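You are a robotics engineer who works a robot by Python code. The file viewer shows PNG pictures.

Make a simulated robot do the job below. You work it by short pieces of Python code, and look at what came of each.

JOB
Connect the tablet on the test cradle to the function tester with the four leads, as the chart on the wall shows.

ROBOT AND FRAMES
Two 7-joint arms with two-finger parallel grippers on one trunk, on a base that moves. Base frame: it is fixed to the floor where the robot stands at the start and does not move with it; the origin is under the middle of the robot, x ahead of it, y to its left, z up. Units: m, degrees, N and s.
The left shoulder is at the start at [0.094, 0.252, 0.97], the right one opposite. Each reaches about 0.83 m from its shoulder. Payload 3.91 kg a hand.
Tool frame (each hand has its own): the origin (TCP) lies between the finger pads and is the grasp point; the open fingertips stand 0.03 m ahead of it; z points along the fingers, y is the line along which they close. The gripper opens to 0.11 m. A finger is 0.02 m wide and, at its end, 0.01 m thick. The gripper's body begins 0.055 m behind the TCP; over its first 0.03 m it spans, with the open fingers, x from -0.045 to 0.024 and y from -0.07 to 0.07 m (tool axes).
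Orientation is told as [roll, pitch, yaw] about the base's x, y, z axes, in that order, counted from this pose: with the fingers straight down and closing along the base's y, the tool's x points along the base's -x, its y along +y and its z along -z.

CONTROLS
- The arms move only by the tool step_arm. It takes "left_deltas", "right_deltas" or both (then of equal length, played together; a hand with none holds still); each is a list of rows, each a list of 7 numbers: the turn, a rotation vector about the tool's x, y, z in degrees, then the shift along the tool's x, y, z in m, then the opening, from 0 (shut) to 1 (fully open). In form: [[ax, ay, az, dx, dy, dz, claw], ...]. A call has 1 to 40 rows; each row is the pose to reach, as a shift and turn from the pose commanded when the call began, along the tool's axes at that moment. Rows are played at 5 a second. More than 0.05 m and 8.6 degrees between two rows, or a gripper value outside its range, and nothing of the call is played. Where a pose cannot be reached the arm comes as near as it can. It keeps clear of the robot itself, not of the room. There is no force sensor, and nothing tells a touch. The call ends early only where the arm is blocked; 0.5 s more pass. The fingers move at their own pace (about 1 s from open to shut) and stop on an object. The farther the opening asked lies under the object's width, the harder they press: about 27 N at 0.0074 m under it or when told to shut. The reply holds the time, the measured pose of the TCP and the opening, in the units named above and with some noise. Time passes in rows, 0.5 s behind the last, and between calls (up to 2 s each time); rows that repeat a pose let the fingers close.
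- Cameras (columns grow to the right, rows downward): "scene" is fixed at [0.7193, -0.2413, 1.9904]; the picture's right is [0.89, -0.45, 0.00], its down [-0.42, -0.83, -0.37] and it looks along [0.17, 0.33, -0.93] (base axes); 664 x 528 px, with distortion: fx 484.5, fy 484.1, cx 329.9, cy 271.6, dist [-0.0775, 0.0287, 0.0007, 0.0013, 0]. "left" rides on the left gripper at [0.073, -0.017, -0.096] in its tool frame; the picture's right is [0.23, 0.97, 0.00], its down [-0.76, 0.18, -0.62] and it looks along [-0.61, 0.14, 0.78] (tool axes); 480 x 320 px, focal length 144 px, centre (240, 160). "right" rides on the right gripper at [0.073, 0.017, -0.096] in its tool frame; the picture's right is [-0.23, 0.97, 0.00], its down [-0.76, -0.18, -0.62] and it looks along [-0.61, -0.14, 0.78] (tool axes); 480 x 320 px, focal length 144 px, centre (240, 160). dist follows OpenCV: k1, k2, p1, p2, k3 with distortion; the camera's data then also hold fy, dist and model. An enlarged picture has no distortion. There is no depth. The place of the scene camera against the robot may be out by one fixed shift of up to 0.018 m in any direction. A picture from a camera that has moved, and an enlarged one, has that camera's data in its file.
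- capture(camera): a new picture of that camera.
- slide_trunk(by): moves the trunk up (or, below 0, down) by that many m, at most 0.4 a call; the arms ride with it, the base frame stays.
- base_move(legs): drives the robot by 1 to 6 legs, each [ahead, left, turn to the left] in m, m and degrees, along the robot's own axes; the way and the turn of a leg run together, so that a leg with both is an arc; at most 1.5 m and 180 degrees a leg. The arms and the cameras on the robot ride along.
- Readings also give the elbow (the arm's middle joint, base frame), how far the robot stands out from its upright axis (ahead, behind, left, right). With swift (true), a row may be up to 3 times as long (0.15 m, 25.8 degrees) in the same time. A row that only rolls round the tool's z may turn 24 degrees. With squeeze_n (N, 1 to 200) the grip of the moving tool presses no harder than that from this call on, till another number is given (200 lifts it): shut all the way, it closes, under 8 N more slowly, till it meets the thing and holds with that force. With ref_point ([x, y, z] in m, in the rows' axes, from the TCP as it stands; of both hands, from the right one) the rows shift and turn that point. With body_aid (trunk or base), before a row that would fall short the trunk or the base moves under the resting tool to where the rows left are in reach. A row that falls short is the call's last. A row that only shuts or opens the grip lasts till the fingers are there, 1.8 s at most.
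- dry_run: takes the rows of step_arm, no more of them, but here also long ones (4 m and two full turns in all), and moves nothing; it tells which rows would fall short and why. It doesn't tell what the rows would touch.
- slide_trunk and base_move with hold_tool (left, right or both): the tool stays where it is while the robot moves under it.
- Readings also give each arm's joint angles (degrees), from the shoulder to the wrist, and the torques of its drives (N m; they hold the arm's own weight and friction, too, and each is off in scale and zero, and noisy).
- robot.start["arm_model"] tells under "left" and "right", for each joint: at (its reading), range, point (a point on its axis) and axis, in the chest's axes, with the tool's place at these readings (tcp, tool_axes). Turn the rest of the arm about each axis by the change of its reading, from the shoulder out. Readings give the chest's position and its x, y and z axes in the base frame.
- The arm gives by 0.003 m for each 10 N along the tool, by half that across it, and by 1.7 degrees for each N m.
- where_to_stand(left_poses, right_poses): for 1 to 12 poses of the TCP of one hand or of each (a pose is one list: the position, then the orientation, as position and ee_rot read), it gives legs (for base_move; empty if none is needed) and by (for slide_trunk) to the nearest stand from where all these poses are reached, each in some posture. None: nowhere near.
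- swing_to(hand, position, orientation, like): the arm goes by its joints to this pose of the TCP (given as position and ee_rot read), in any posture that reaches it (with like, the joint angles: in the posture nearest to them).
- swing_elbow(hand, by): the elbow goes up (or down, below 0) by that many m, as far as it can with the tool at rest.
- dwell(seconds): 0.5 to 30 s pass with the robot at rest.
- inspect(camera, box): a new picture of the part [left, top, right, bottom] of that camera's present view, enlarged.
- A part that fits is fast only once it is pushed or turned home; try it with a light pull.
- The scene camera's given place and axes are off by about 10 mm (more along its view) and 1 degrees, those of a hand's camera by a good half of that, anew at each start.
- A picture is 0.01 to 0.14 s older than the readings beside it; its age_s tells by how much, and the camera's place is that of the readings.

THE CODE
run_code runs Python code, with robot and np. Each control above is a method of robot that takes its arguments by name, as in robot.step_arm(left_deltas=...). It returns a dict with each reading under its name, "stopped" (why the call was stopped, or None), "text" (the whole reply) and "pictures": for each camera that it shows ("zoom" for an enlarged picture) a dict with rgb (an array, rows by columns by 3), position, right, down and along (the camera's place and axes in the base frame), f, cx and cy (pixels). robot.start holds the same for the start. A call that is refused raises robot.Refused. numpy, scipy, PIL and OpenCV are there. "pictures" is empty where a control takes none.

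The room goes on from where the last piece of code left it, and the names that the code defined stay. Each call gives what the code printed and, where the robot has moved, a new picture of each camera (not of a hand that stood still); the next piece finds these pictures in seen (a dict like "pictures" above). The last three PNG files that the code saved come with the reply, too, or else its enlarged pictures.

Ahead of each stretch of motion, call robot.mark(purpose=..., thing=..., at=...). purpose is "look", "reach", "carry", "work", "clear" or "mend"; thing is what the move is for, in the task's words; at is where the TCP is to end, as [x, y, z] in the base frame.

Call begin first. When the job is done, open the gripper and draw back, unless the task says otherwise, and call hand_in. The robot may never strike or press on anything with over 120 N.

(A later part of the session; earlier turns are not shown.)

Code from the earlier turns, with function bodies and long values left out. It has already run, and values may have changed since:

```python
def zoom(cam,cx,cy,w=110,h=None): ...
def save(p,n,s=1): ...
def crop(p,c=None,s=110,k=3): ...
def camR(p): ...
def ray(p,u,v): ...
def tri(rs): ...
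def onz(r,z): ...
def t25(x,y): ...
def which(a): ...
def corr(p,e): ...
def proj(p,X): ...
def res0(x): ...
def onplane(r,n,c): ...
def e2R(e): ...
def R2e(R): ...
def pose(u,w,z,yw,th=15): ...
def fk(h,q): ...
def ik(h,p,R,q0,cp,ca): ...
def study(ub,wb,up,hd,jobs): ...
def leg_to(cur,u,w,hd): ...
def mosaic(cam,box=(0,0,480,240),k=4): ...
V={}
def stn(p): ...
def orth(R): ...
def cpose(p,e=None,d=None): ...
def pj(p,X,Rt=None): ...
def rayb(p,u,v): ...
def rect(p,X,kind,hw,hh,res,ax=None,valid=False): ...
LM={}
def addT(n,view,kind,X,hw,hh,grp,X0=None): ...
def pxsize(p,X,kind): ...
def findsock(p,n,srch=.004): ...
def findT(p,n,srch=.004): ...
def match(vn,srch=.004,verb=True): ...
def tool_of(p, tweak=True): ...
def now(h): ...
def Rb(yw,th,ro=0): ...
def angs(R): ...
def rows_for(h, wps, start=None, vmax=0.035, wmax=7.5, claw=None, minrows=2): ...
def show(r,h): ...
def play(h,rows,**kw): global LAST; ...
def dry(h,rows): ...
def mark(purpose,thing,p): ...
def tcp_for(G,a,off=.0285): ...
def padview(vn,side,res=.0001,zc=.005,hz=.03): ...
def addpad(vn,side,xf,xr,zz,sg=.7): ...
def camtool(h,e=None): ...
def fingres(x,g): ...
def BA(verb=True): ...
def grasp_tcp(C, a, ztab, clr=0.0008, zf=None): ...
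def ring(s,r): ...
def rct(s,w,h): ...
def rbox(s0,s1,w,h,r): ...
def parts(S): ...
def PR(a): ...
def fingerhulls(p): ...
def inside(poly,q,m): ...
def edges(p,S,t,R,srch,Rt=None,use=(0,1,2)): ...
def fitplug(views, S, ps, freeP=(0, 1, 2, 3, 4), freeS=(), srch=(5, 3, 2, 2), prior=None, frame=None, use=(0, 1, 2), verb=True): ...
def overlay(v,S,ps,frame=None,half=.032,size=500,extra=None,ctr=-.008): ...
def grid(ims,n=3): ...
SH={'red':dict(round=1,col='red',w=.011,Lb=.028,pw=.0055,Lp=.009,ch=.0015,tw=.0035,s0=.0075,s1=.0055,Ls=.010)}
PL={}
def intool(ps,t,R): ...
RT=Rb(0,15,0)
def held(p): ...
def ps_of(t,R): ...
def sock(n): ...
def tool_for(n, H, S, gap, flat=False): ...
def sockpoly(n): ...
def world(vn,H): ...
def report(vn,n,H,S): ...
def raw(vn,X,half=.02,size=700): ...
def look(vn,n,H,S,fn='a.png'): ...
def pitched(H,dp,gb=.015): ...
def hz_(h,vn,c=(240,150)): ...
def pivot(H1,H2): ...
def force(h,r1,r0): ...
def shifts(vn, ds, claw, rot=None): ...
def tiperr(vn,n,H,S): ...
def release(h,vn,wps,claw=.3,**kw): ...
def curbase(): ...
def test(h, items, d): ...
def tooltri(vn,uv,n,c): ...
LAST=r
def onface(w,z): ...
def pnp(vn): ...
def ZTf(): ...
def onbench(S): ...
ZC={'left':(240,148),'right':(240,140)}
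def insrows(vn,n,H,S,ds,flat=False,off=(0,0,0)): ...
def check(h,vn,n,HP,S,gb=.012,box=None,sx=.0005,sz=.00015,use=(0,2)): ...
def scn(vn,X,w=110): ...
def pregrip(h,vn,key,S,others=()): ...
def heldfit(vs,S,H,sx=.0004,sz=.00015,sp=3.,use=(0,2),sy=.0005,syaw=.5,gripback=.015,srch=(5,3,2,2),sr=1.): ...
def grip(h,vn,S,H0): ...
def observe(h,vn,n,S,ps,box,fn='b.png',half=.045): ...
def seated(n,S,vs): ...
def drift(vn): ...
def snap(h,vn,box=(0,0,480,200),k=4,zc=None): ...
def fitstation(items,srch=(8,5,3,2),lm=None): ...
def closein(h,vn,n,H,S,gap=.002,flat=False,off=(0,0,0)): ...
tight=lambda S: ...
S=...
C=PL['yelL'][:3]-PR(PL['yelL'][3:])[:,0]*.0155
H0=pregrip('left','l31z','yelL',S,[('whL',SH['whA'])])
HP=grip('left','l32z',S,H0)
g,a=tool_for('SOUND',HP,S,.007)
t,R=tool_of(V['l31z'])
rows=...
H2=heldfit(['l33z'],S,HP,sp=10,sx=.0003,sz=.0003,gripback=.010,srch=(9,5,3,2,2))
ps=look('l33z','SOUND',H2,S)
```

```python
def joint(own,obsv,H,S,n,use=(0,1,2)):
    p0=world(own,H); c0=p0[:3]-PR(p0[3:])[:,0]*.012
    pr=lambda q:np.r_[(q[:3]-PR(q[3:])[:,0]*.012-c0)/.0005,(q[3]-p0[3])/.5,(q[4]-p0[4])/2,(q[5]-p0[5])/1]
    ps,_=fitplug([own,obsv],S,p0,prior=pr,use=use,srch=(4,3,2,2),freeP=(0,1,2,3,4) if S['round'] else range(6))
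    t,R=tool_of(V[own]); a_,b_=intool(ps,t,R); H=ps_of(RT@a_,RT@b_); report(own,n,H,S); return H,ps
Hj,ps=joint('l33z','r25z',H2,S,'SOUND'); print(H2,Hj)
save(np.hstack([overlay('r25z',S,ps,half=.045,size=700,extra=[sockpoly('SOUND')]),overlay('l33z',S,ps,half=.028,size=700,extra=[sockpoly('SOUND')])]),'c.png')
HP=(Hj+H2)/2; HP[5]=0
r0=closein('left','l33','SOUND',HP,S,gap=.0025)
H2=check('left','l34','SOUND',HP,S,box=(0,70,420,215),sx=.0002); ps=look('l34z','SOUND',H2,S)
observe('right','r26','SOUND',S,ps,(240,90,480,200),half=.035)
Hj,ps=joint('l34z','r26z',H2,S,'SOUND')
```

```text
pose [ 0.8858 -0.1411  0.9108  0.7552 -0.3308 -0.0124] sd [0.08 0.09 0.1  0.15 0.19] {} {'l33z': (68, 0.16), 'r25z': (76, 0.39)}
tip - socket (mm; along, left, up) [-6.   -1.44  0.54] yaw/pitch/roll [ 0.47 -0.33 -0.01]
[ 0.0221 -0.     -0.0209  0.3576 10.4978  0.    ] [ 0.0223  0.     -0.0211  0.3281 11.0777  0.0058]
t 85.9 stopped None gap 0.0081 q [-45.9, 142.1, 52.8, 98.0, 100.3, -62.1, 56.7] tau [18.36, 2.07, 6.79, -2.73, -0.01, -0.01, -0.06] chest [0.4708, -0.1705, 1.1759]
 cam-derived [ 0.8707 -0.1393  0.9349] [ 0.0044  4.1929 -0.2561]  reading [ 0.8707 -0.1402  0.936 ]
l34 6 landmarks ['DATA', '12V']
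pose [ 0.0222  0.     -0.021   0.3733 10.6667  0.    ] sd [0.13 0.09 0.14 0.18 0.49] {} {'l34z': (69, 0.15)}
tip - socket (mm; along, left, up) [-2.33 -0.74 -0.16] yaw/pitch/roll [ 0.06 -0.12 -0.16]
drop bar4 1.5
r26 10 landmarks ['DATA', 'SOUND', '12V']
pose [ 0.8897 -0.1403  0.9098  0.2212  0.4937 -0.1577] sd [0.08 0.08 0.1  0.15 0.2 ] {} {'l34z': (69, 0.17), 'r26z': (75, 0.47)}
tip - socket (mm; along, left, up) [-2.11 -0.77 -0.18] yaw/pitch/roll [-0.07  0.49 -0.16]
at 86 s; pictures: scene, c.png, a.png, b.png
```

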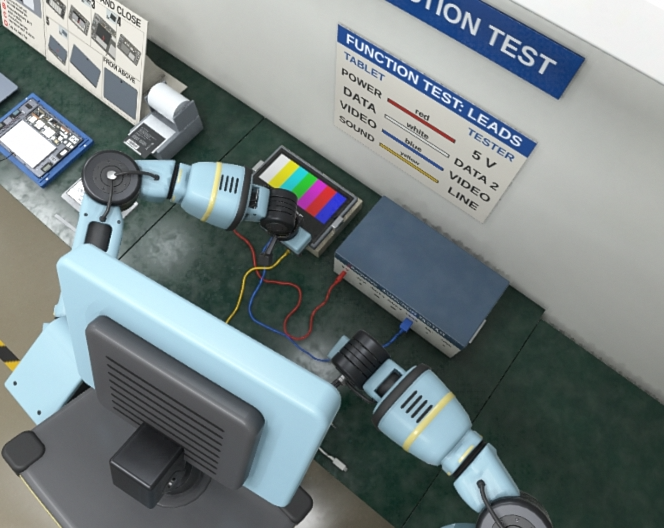

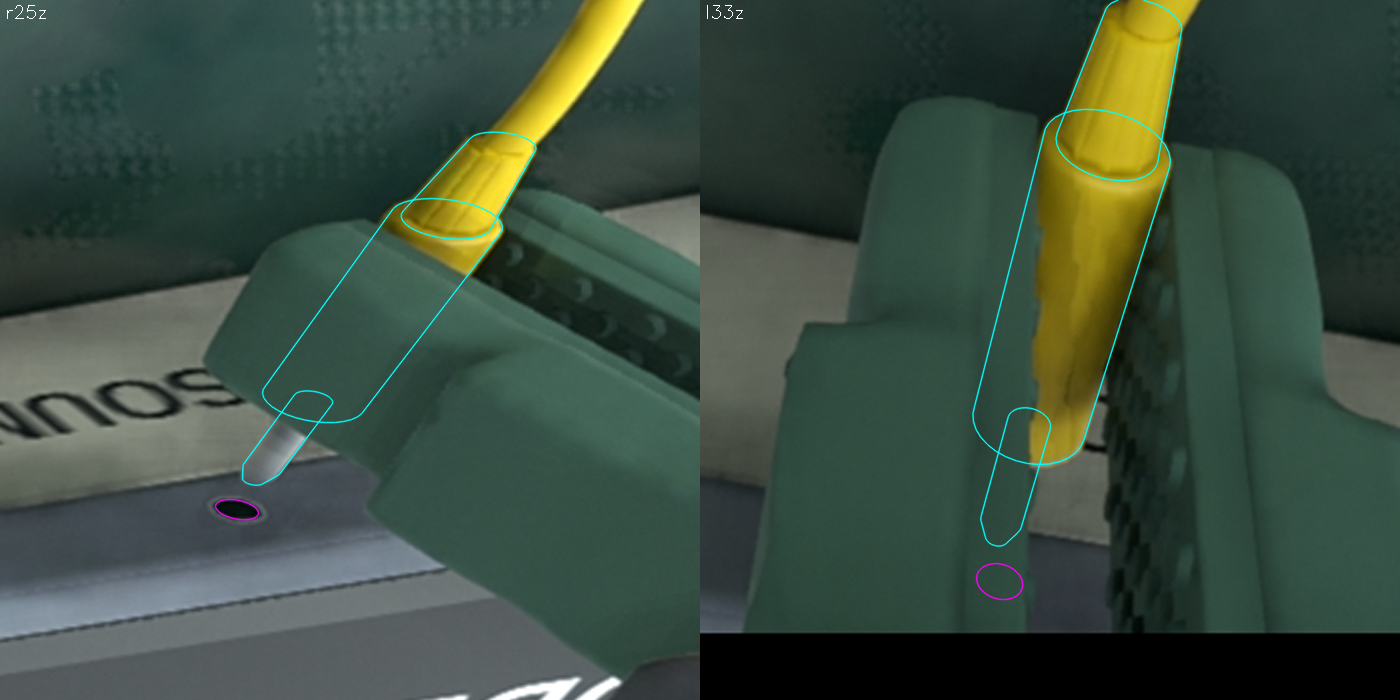

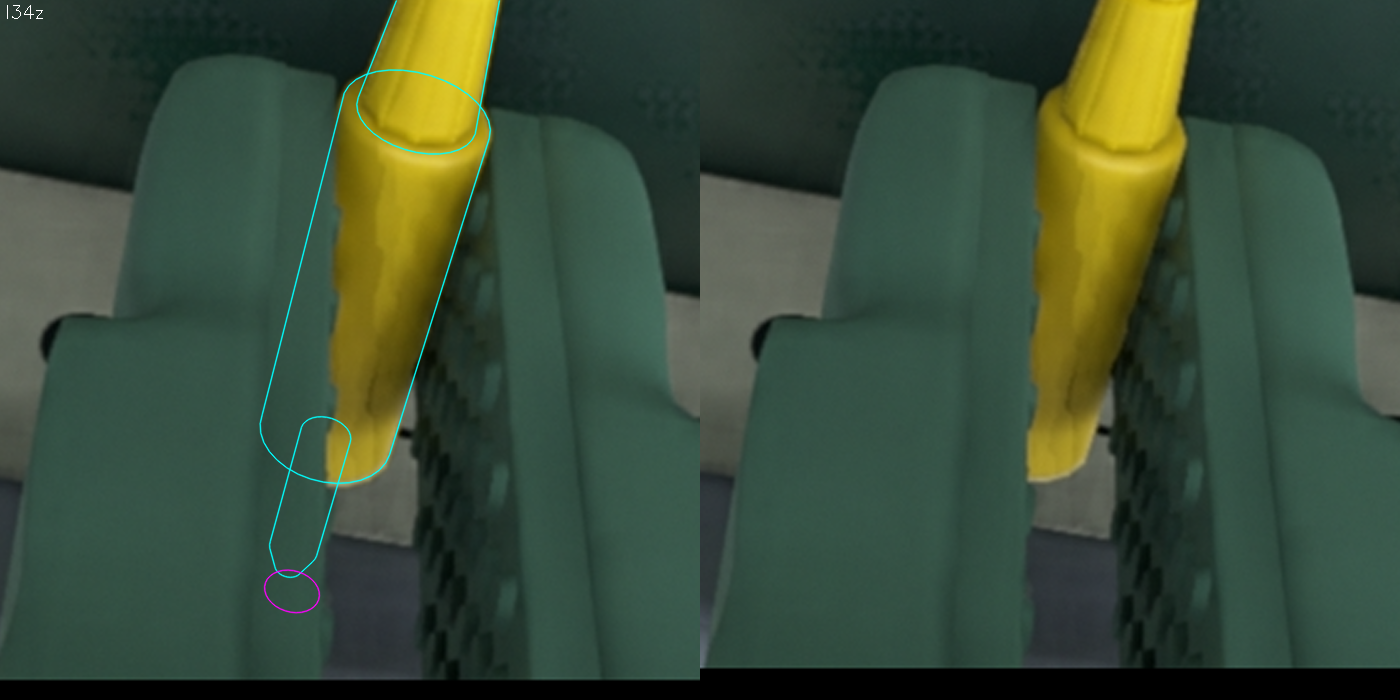

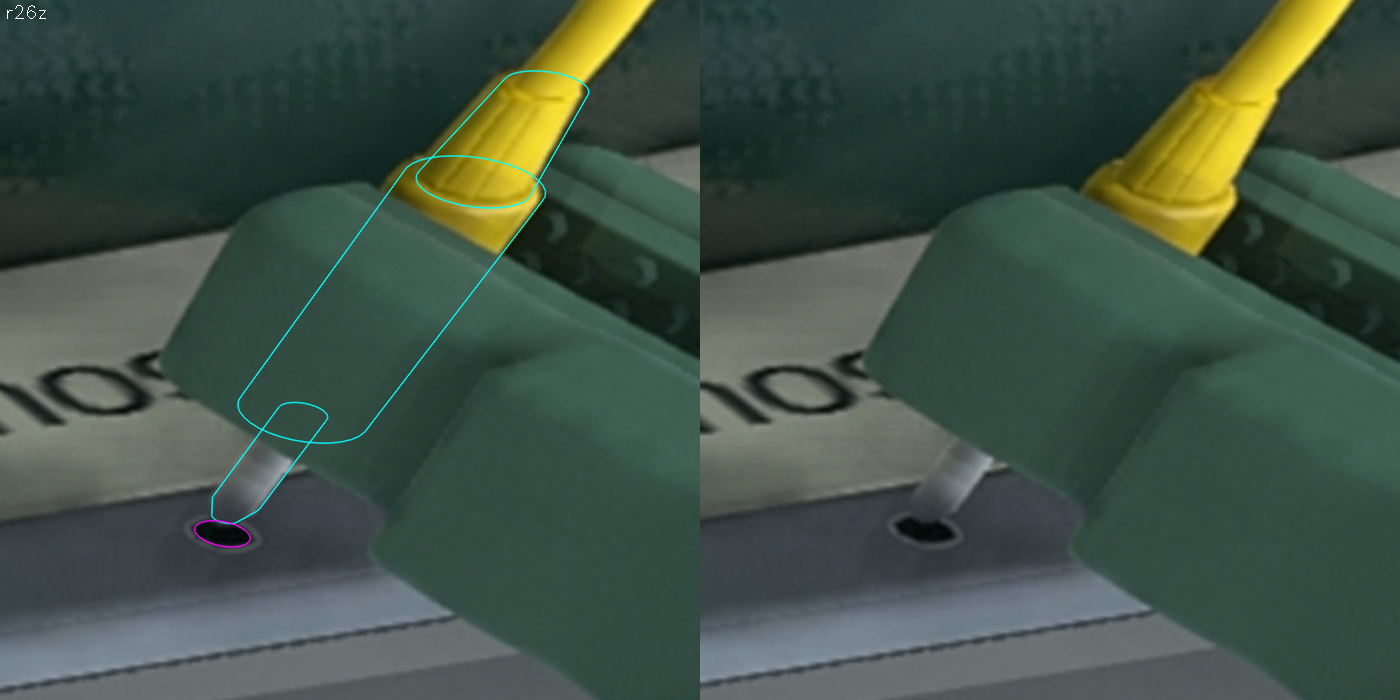

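```python
HP=(Hj+H2)/2; HP[5]=0; Fs=PR([sock('SOUND')[1],0,0])
mark('work','press the yellow plug into the tablet SOUND socket',tool_for('SOUND',HP,S,-S['Lp'])[0])
r=play('left',shifts('l34',[Fs@np.array([d,.00075,.00025]) for d in (.0008,.0025,.005,.008)],0)); F=force('left',r,r0); print('force',F)
H2=check('left','l35','SOUND',HP,S,box=(0,70,420,215)); ps=look('l35z','SOUND',H2,S)
observe('right','r27','SOUND',S,ps,(240,90,480,200),half=.035)
```

```text
t 87.0 stopped None gap 0.008 q [-46.3, 142.4, 53.1, 96.4, 101.0, -62.3, 55.1] tau [18.95, 0.13, 6.39, -3.94, -0.54, -0.1, -0.01] chest [0.4708, -0.171, 1.1759]
 cam-derived [ 0.8779 -0.139   0.9345] [-0.2122  4.0675 -0.3154]  reading [ 0.8769 -0.1388  0.9357]
force [1.5345 3.8026 0.9739]
l35 7 landmarks ['DATA', '12V']
pose [ 0.0223  0.     -0.021   0.2995 10.8825  0.    ] sd [0.18 0.09 0.16 0.19 0.56] {} {'l35z': (67, 0.2)}
tip - socket (mm; along, left, up) [3.45 0.17 0.09] yaw/pitch/roll [-0.25 -0.04 -0.2 ]
drop bar4 1.1
r27 8 landmarks ['DATA', '12V']
at 87 s; pictures: scene, left, a.png, b.png
```

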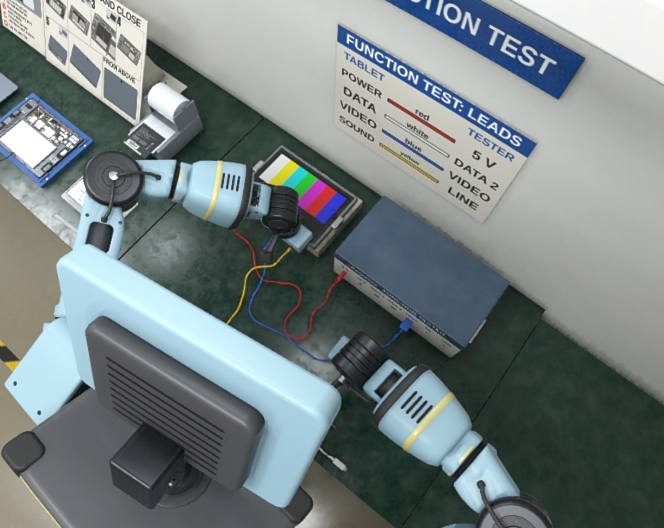

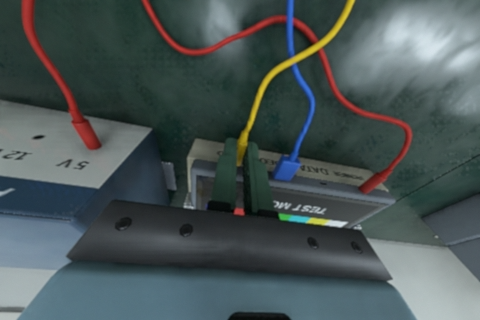

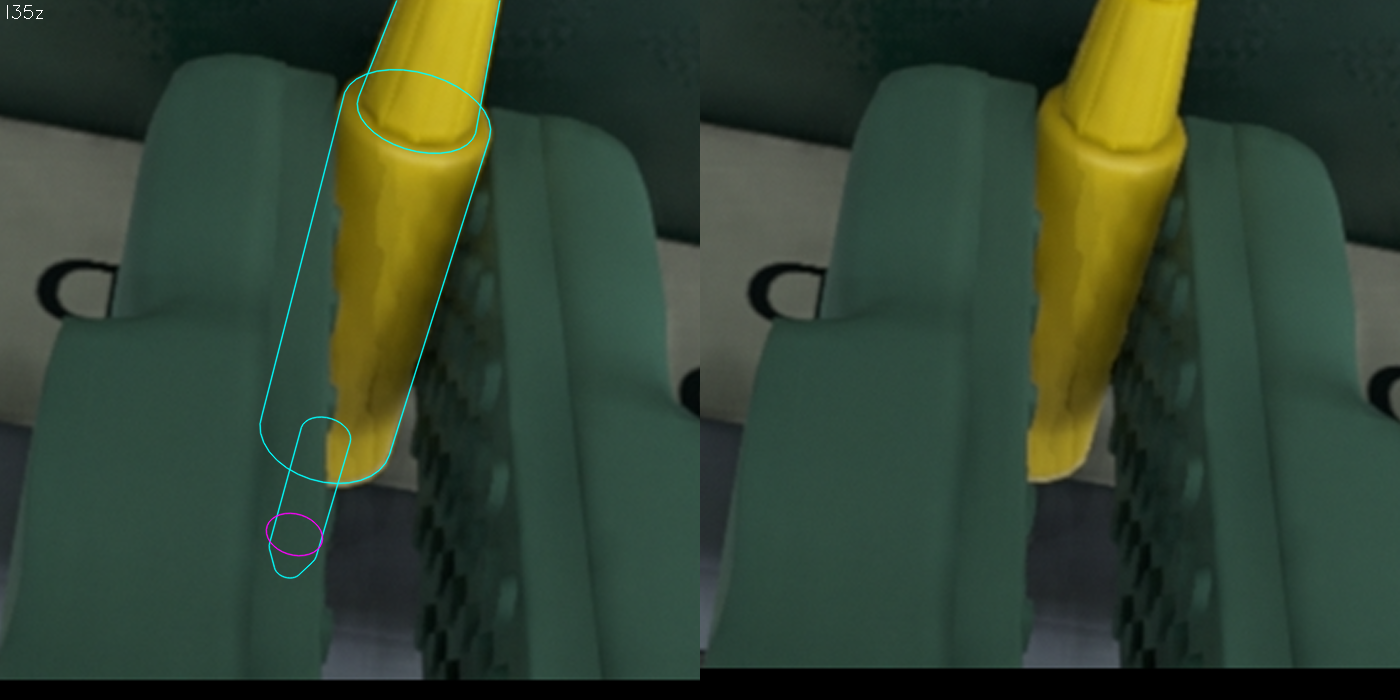

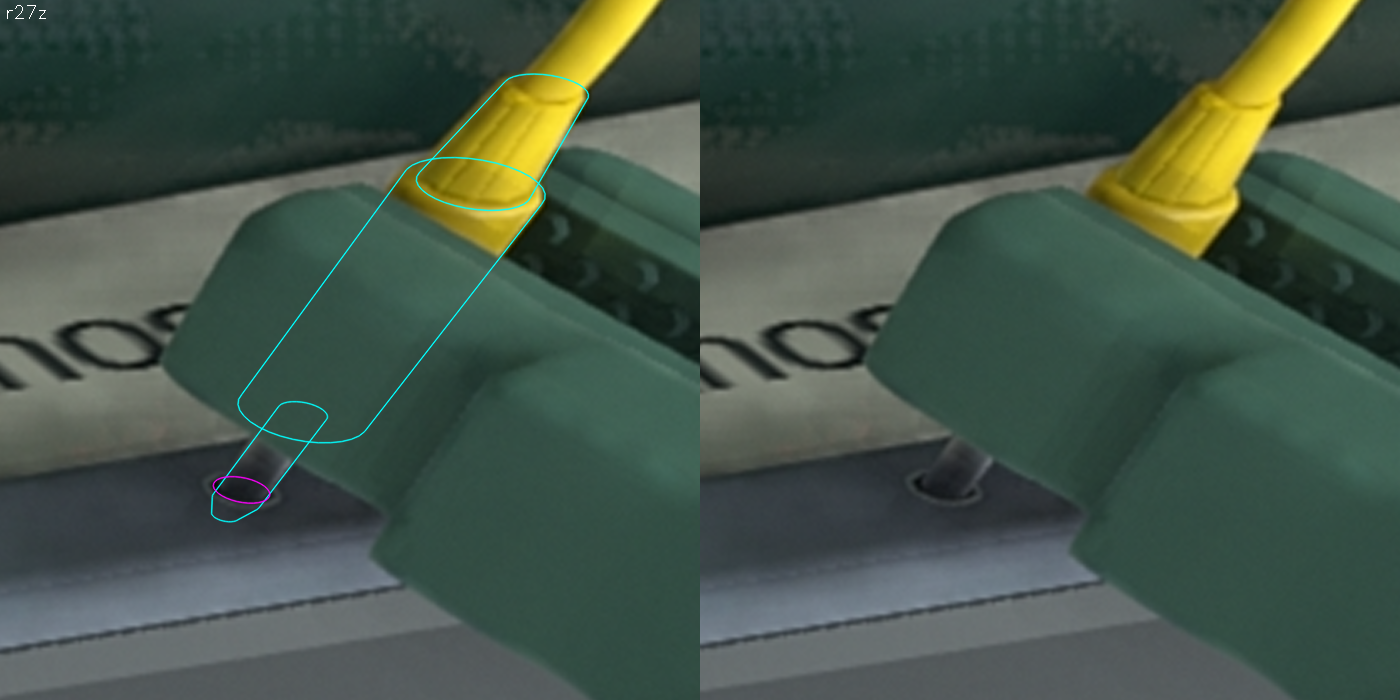

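```python
HP=H2; D=.0165
r=play('left',shifts('l35',[Fs@np.array([D*f,0,0]) for f in (.14,.32,.52,.72,.88,1)],0)); print('force',force('left',r,r0))
H2=check('left','l36','SOUND',HP,S,box=(0,70,420,215)); ps=look('l36z','SOUND',H2,S)
```

```text
t 88.5 stopped None gap 0.008 q [-47.4, 143.5, 54.7, 92.7, 102.3, -64.2, 52.5] tau [21.89, 0.59, 7.89, -9.05, -2.71, 1.74, -0.1] chest [0.4701, -0.1725, 1.1753]
 cam-derived [ 0.8886 -0.1388  0.9347] [-0.3174  3.4735  0.0262]  reading [ 0.8883 -0.1386  0.9361]
force [18.5303  2.0678 -1.3684]
l36 11 landmarks ['DATA', '12V']
pose [ 0.0222  0.0001 -0.0209  0.2835 11.3572  0.    ] sd [0.18 0.09 0.15 0.2  0.6 ] {} {'l36z': (67, 0.16)}
tip - socket (mm; along, left, up) [13.76  0.07  0.26] yaw/pitch/roll [-0.3  -0.19  0.06]
at 89 s; pictures: scene, left, a.png
```

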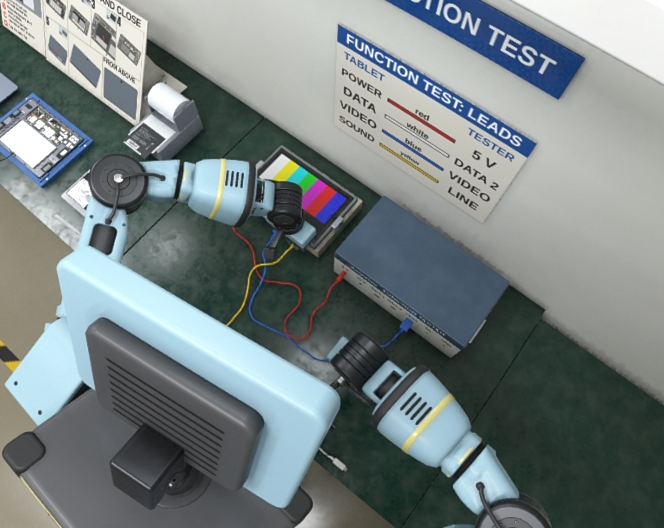

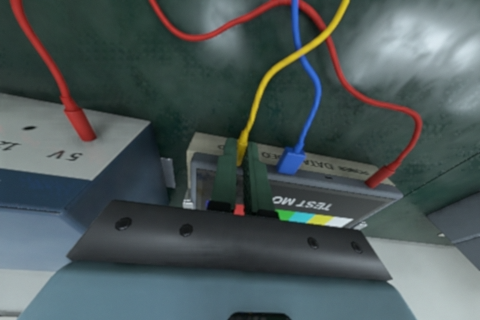

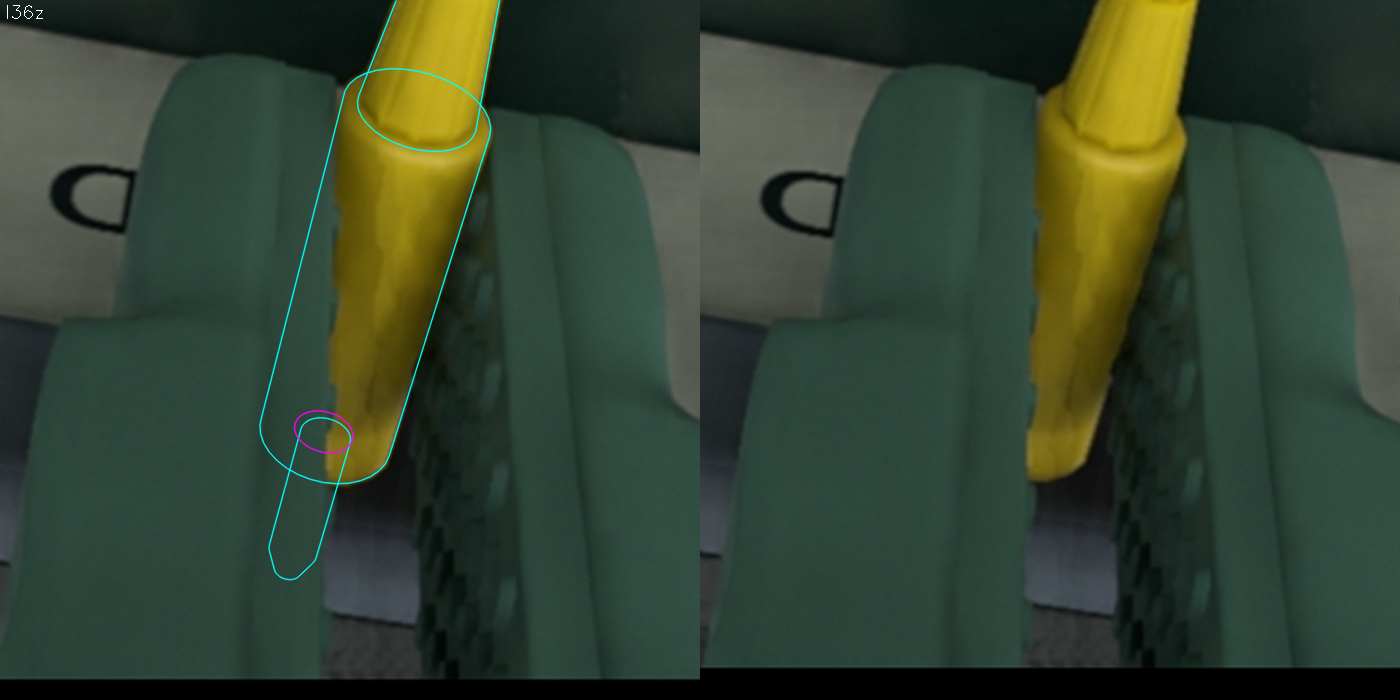

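```python
HP=H2
mark('work','light pull on the yellow plug in the tablet',tool_of(V['l36'])[0])
r=play('left',shifts('l36',[Fs@np.array([d,0,0]) for d in (-.0035,-.007,-.0096)],0)); print('force',force('left',r,r0))
H2=check('left','l37','SOUND',HP,S,box=(0,70,420,215)); ps=report('l37z','SOUND',H2,S)
if tiperr('l37z','SOUND',H2,S)[0]>.0135:
    p=np.array([.725,-.13,1.08]); mark('clear','yellow plug in the tablet',p)
    r=release('left','l37',[(p,(0,8,0))],claw=.26)
    snap('left','l38',box=(0,0,480,200)); snap('right','r28',box=(120,0,480,200)); BA(1)
    scn('s11',LM['VIDEO']['X']-[.02,0,0]); save(V['s11'],'a.png',1.4); save(V['r28'],'b.png',1); save(V['l38'],'c.png',.8)
    for vs in (['s11'],['r28']): seated('SOUND',S,vs)
```

```text
t 89.3 stopped None gap 0.008 q [-46.8, 142.8, 54.2, 94.5, 100.9, -63.2, 54.1] tau [18.02, 0.4, 6.08, -2.51, -0.26, -0.31, 0.0] chest [0.4729, -0.1713, 1.1757]
 cam-derived [ 0.8875 -0.1384  0.9344] [-0.3439  4.4296 -0.0143]  reading [ 0.8878 -0.1386  0.9357]
force [-1.9469  3.2061  0.6497]
l37 10 landmarks ['DATA', '12V']
pose [ 0.0222  0.0001 -0.0208  0.2876 11.4242  0.    ] sd [0.18 0.09 0.15 0.2  0.57] {} {'l37z': (67, 0.21)}
tip - socket (mm; along, left, up) [13.74  0.12  0.48] yaw/pitch/roll [-0.32  0.85  0.02]
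t 92.3 stopped None gap 0.0289 q [-20.3, 125.8, 58.4, 131.4, 106.6, -77.3, 72.8] tau [11.33, 4.5, 5.64, -3.75, -0.16, 0.05, -0.08] chest [0.4727, -0.1701, 1.1761]
 cam-derived [ 0.7235 -0.1297  1.0808] [ 0.1672  7.9158 -0.0485]  reading [ 0.7227 -0.1291  1.0799]
l38 25 landmarks ['12V', 'D1', 'D2', 'MIC', 'LINE']
r28 17 landmarks ['DATA', '12V', 'MIC']
cost 349.2 dof 1185 stations rms [0.58 0.54 0.47 0.42 0.59 0.7 ] fing 0.7
scene [-13.19  -6.17  15.46 -18.43  14.96   4.44] +- [0.84 0.91 1.11 0.7  0.72 0.46]
left [ 0.25 -8.35  0.93 -1.09 -1.81  5.2 ] +- [0.11 0.8  0.79 0.52 0.43 0.39]
right [  2.17   2.44  -0.56 -10.04  -3.4   -4.18] +- [0.12 0.78 0.82 0.55 0.43 0.4 ]
{'uA': (0.90513, 0.2), 'yA': (0.00502, 0.55), 'zA': (0.91023, 1.11), 'uB': (0.90953, 0.2), 'uC': (0.90689, 0.2), 'yC': (0.00513, 0.52), 'zC': (0.91038, 1.12), 'zS': (0.92044, 1.11), 'dl': (0.00121, 0.15), 'zf': (0.02948, 1.3), 'hwf': (0.00979, 0.08)}
{'l29': (25, 0.08, 0.3), 'l33': (6, 0.1, 0.2), 'l38': (25, 0.08, 0.3), 'r28': (17, 0.05, 0.1)}
SOUND body front - socket (mm) [0.15 0.23 0.  ] [-0.13 -0.07  0.  ]
SOUND body front - socket (mm) [0.12 0.21 0.  ] [ 0.68 -0.18  0.  ]
at 92 s; pictures: scene, left, a.png, b.png, c.png
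```

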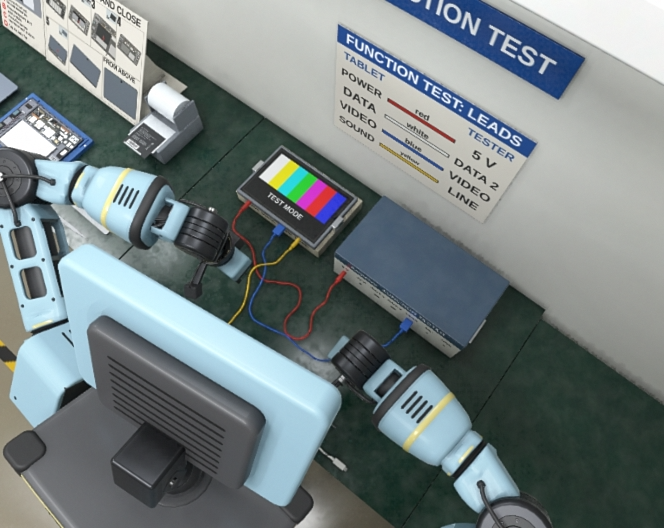

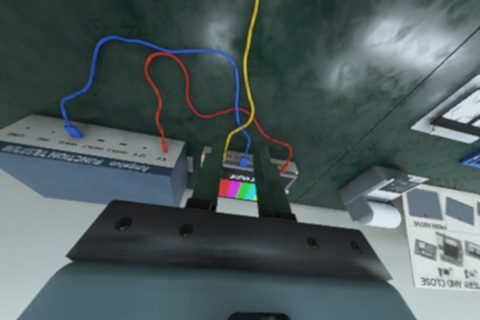

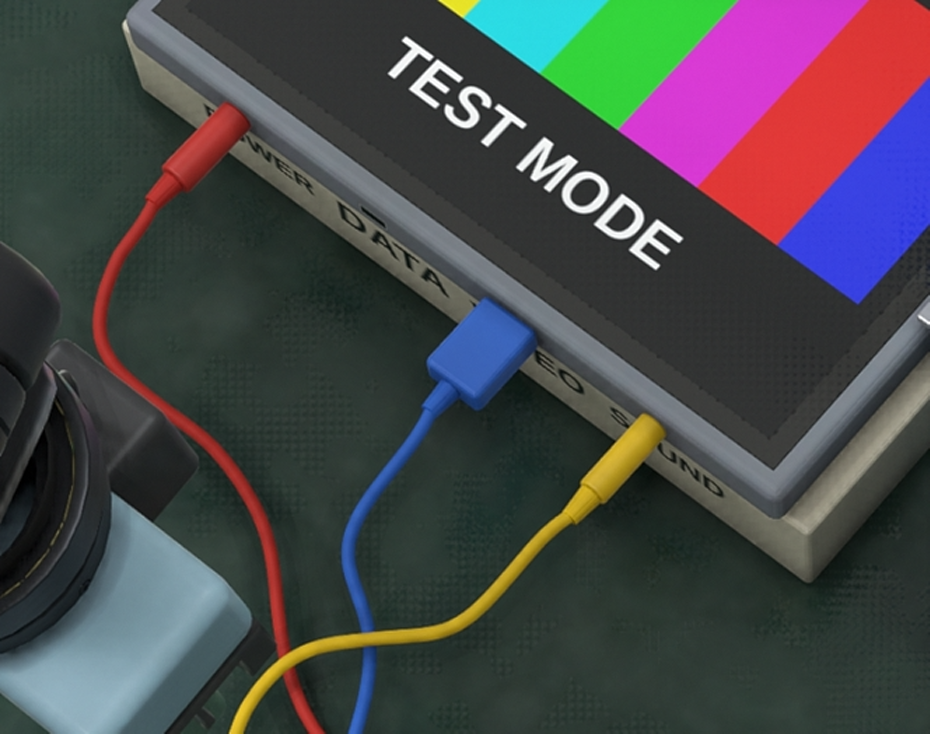

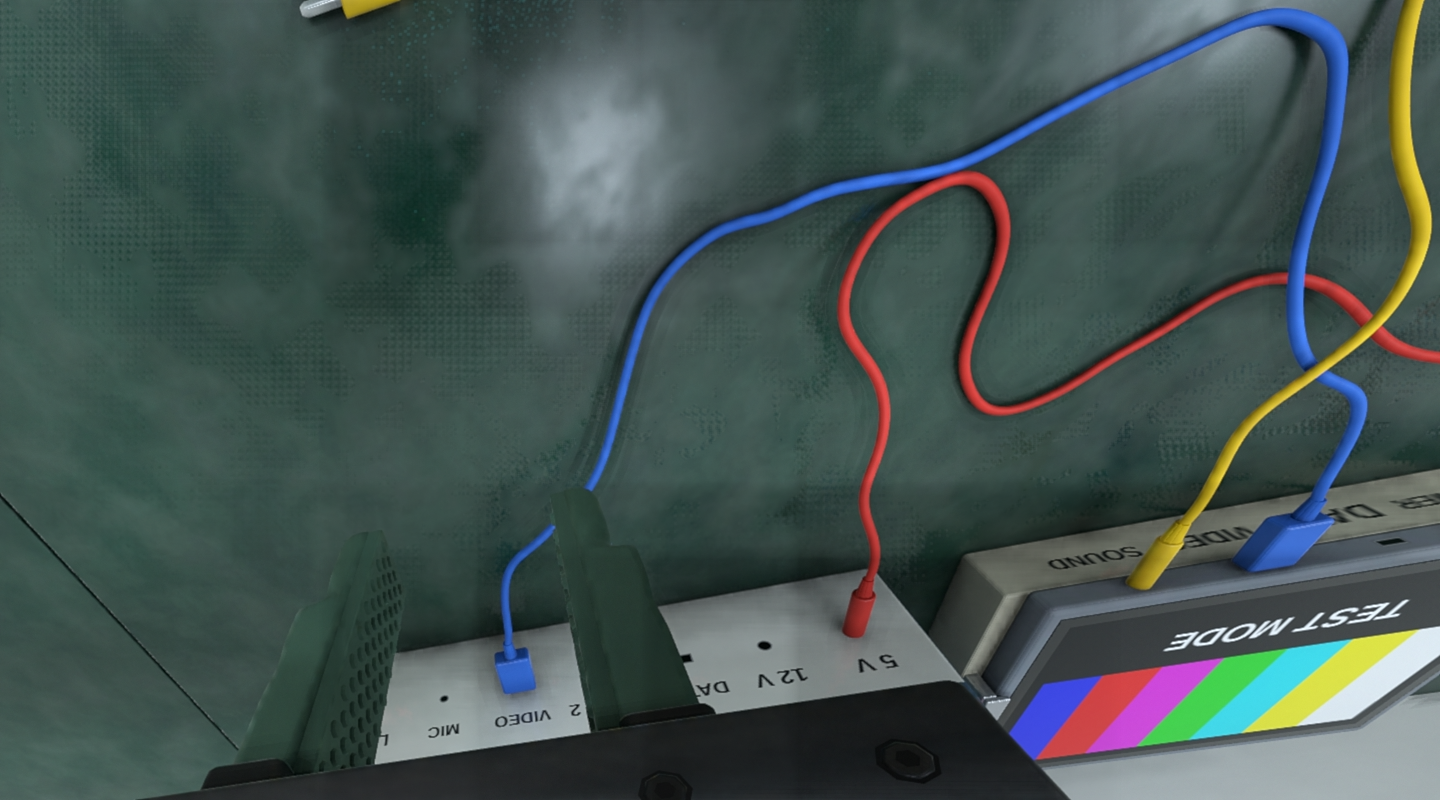

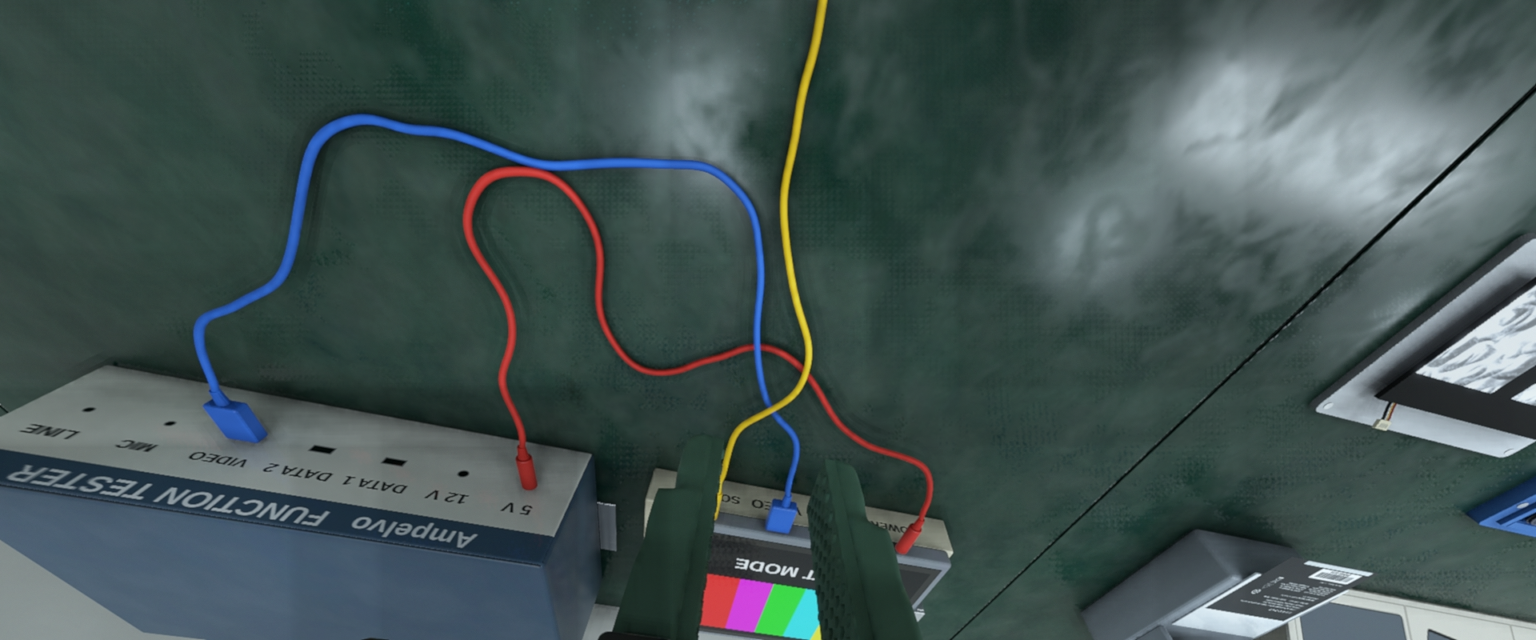

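```python
PL['yelR'],_=fitplug(['yelR','r1'],S,PL['yelR'],use=(0,2),srch=(3,2),prior=tight(S))
a=(PL['yelR'][3],3.5,0); C=PL['yelR'][:3]-PR(PL['yelR'][3:])[:,0]*.0155; g=grasp_tcp(C,a,ZTf(),.0006); print(g,a)
rows=rows_for('right',[(g-Rb(*a)[:,2]*.03,a)],start=tool_of(V['r28']),claw=(.25,0,.8)); dry('right',rows)
mark('reach','yellow lead, tester end',g)
r=play('right',rows)
snap('right','r29',box=(0,0,480,215),zc=(240,125)); save(V['r29'],'a.png',.8)
```

```text
pose [  0.6195  -0.4672   0.865  -89.5728  -0.0288   0.    ] sd [0.07 0.12 0.07 0.17 0.13] {} {'yelR': (111, 0.36), 'r1': (103, 0.54)}
[ 0.6193 -0.4501  0.8909] (np.float64(-89.57276505888079), 3.5, 0)
14 rows: every row is in reach
t 95.4 stopped None gap 0.0278 q [129.7, 20.4, -116.7, 133.8, -92.2, 68.1, 16.1] tau [14.76, -0.22, 6.36, -0.1, -0.12, 0.13, -0.09] chest [0.4728, -0.1712, 1.1745]
 cam-derived [ 0.6207 -0.4473  0.9191] [-89.3788   3.5284  -0.0738]  reading [ 0.6203 -0.4467  0.9194]
r29 0 landmarks []
at 95 s; pictures: scene, right, a.png
```

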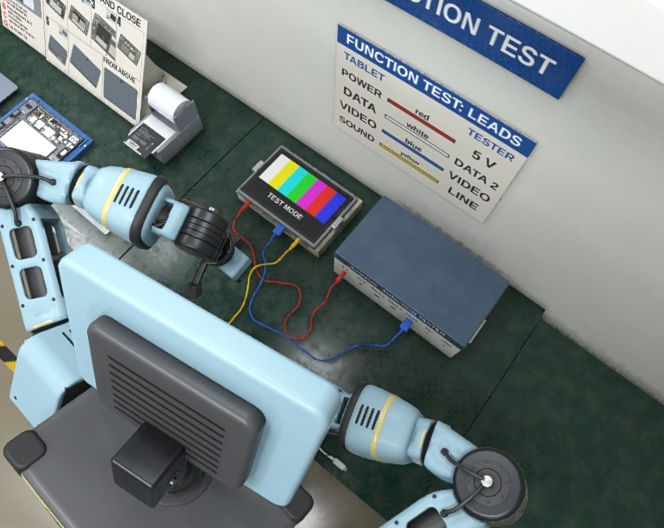

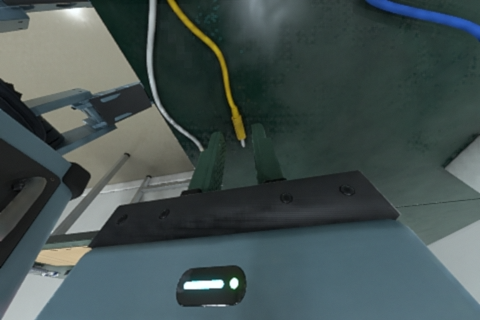

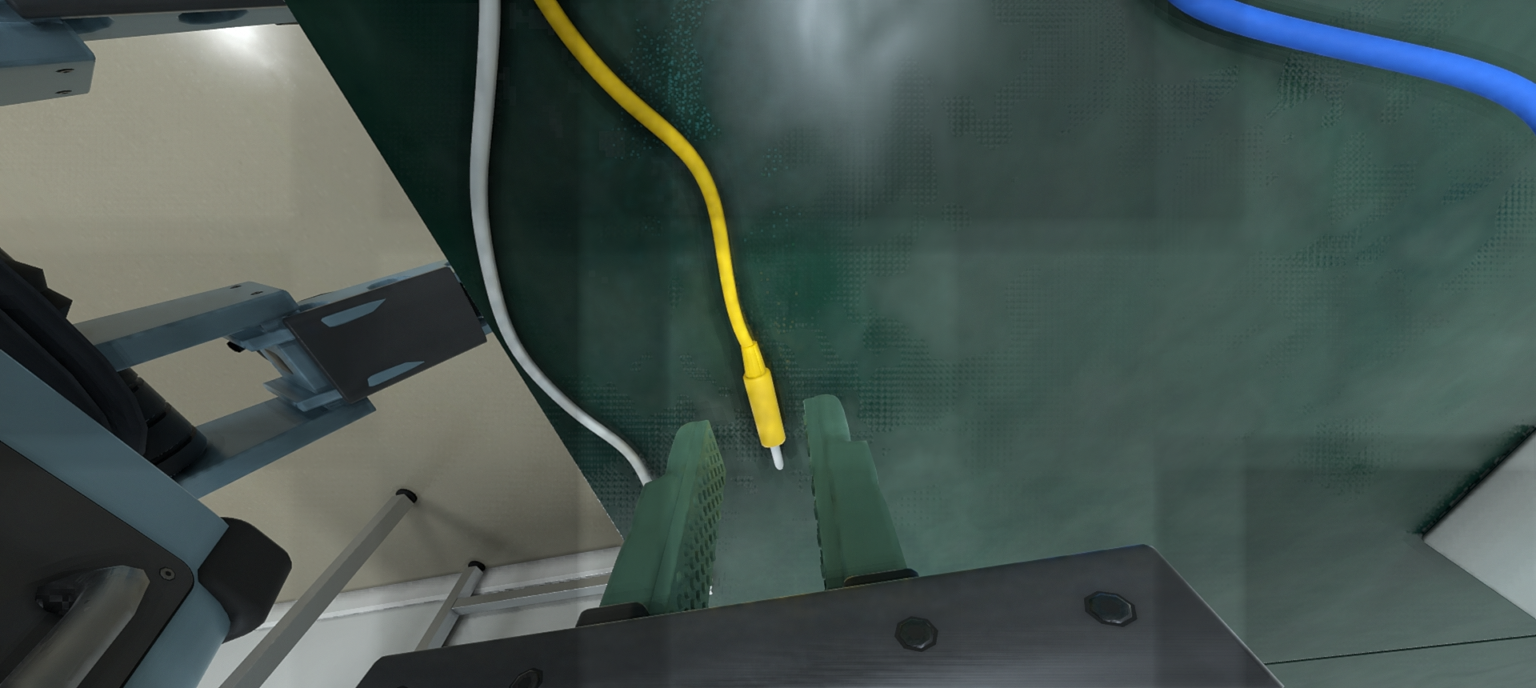

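```python
PL['yelR'],Sr=fitplug(['yelR','r1','r16'],S,PL['yelR'],freeS=('w','Lb','s0','s1','Ls'),use=(0,2),srch=(3,2),prior=tight(S))
fitstation([('r29z',Sr,PL['yelR'])])
_,Sr=fitplug(['r29z','r16','r1'],Sr,PL['yelR'],freeS=('w','Lb','s0','s1','Ls'),use=(0,2),srch=(3,2),prior=tight(S))
fitstation([('r29z',Sr,PL['yelR'])]); SH['yelR']=S=Sr
a=(PL['yelR'][3],3.5,0); C=PL['yelR'][:3]-PR(PL['yelR'][3:])[:,0]*.0155; g=grasp_tcp(C,a,ZTf(),.0006); print(g,a)
r=play('right',rows_for('right',[(g,a)],start=tool_of(V['r29']),vmax=.012))
H0=pregrip('right','r30z','yelR',S)
Hf=heldfit(['r30z'],S,H0,sx=.01,sz=.01,sy=.01,sp=.3,syaw=2)
save(np.hstack([overlay('r30z',S,H0,held,size=700,half=.03,ctr=-.011),overlay('r29z',S,PL['yelR'],size=700,half=.03,ctr=-.011)]),'a.png')
```

```text
pose [  0.6193  -0.4671   0.8652 -89.7821  -0.1898   0.    ] sd [0.05 0.09 0.05 0.14 0.11] {'w': np.float64(9.33), 'Lb': np.float64(27.4), 's0': np.float64(7.23), 's1': np.float64(5.12), 'Ls': np.float64(10.59)} {'yelR': (111, 0.6), 'r1': (104, 0.1), 'r16': (157, 0.2)}
station [-1.25  0.16  0.65 -0.06 -0.21 -0.18] tool [ 0.6194 -0.4476  0.9187] [-89.3795   3.5282  -0.09  ]
pose [  0.6192  -0.467    0.8651 -89.9095  -0.1605   0.    ] sd [0.03 0.06 0.05 0.07 0.11] {'w': np.float64(9.42), 'Lb': np.float64(27.23), 's0': np.float64(7.35), 's1': np.float64(5.24), 'Ls': np.float64(10.68)} {'r29z': (221, 0.1), 'r16': (155, 0.14), 'r1': (105, 0.21)}
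station [-1.25  0.24  0.45 -0.04 -0.14 -0.28] tool [ 0.6194 -0.4475  0.9189] [-89.3723   3.5271  -0.0903]
[ 0.6192 -0.45    0.8909] (np.float64(-89.78213598208073), 3.5, 0)
t 96.6 stopped None gap 0.0278 q [126.2, 19.7, -120.3, 132.9, -98.0, 66.2, 18.3] tau [14.08, -1.35, 6.05, 0.92, -0.17, 0.13, -0.04] chest [0.4725, -0.1722, 1.1774]
 cam-derived [ 0.6183 -0.4492  0.8917] [-89.8993   3.2869   0.196 ]  reading [ 0.6186 -0.4503  0.8921]
station [ 0.52  0.7   0.45 -0.12  0.25 -0.16] tool [ 0.6187 -0.4501  0.8918] [-89.883    3.2952   0.1991]
in tool [-0.0154  0.0005  0.0276] H0 [ 0.022   0.0005 -0.0227  0.1023 11.5146 -0.2199]
pose [ 0.0218  0.0005 -0.0225  0.0208 11.5284 -0.2199] sd [0.22 0.04 0.19 0.08 0.28] {} {'r30z': (238, 0.1)}
at 97 s; pictures: scene, right, a.png
```

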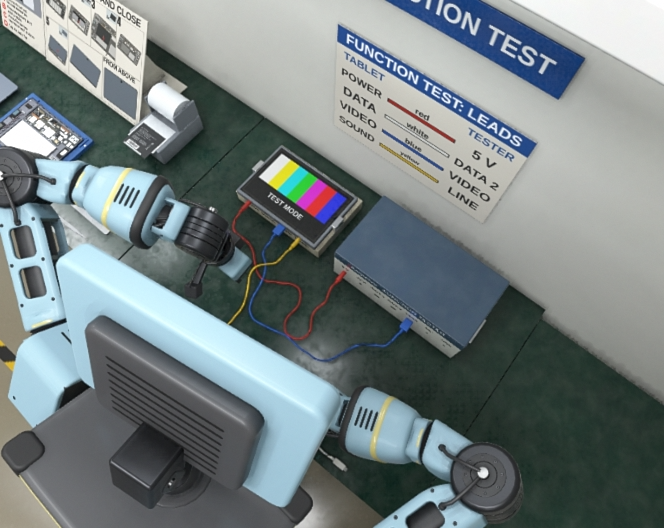

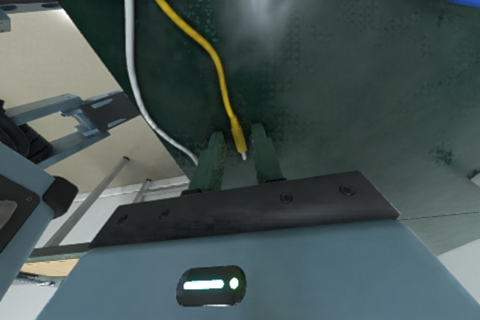

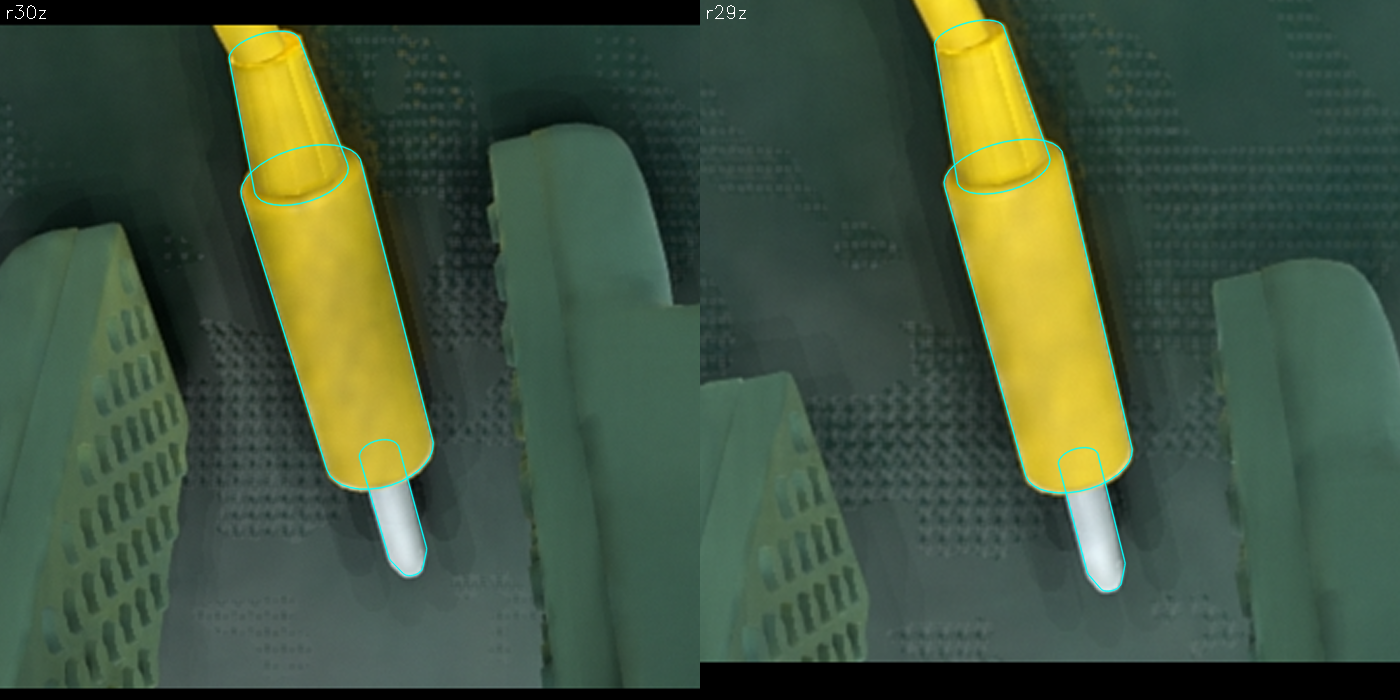

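```python
ZC['right']=(240,141)
r=play('right',[[0,0,0,0,0,.0012,.2],[0,0,0,0,0,.0012,.1],[0,0,0,0,0,.0012,0.],[0,0,0,0,0,.0012,0.]])
hz_('right','r31z',ZC['right'])
H=H0.copy(); H[:3]-=RT[:,2]*.0012; H[1]=0; H[3]=0; H[5]=0
HP=heldfit(['r31z'],S,H,sx=.0003,sz=.0005,sy=.001,sp=1,srch=(7,4,3,2)); print(H,RT.T@HP[:3])
save(overlay('r31z',S,HP,held,size=700,half=.03,ctr=-.011),'c.png')
```

```text
t 97.7 stopped None gap 0.0081 q [126.0, 19.5, -120.3, 132.7, -98.2, 66.1, 18.2] tau [14.6, -0.73, 6.18, 0.64, -0.06, 0.17, -0.07] chest [0.4725, -0.1721, 1.1774]
 cam-derived [ 0.6197 -0.4492  0.8908] [-89.8527   3.1481   0.1665]  reading [ 0.62   -0.4483  0.8914]
pose [ 0.0222 -0.     -0.0207 -0.1831 11.4581  0.    ] sd [0.21 0.11 0.26 0.18 0.56] {} {'r31z': (72, 0.12)}
[ 0.0217  0.     -0.0215  0.     11.5146  0.    ] [-0.016  -0.      0.0257]
at 98 s; pictures: scene, right, c.png
```

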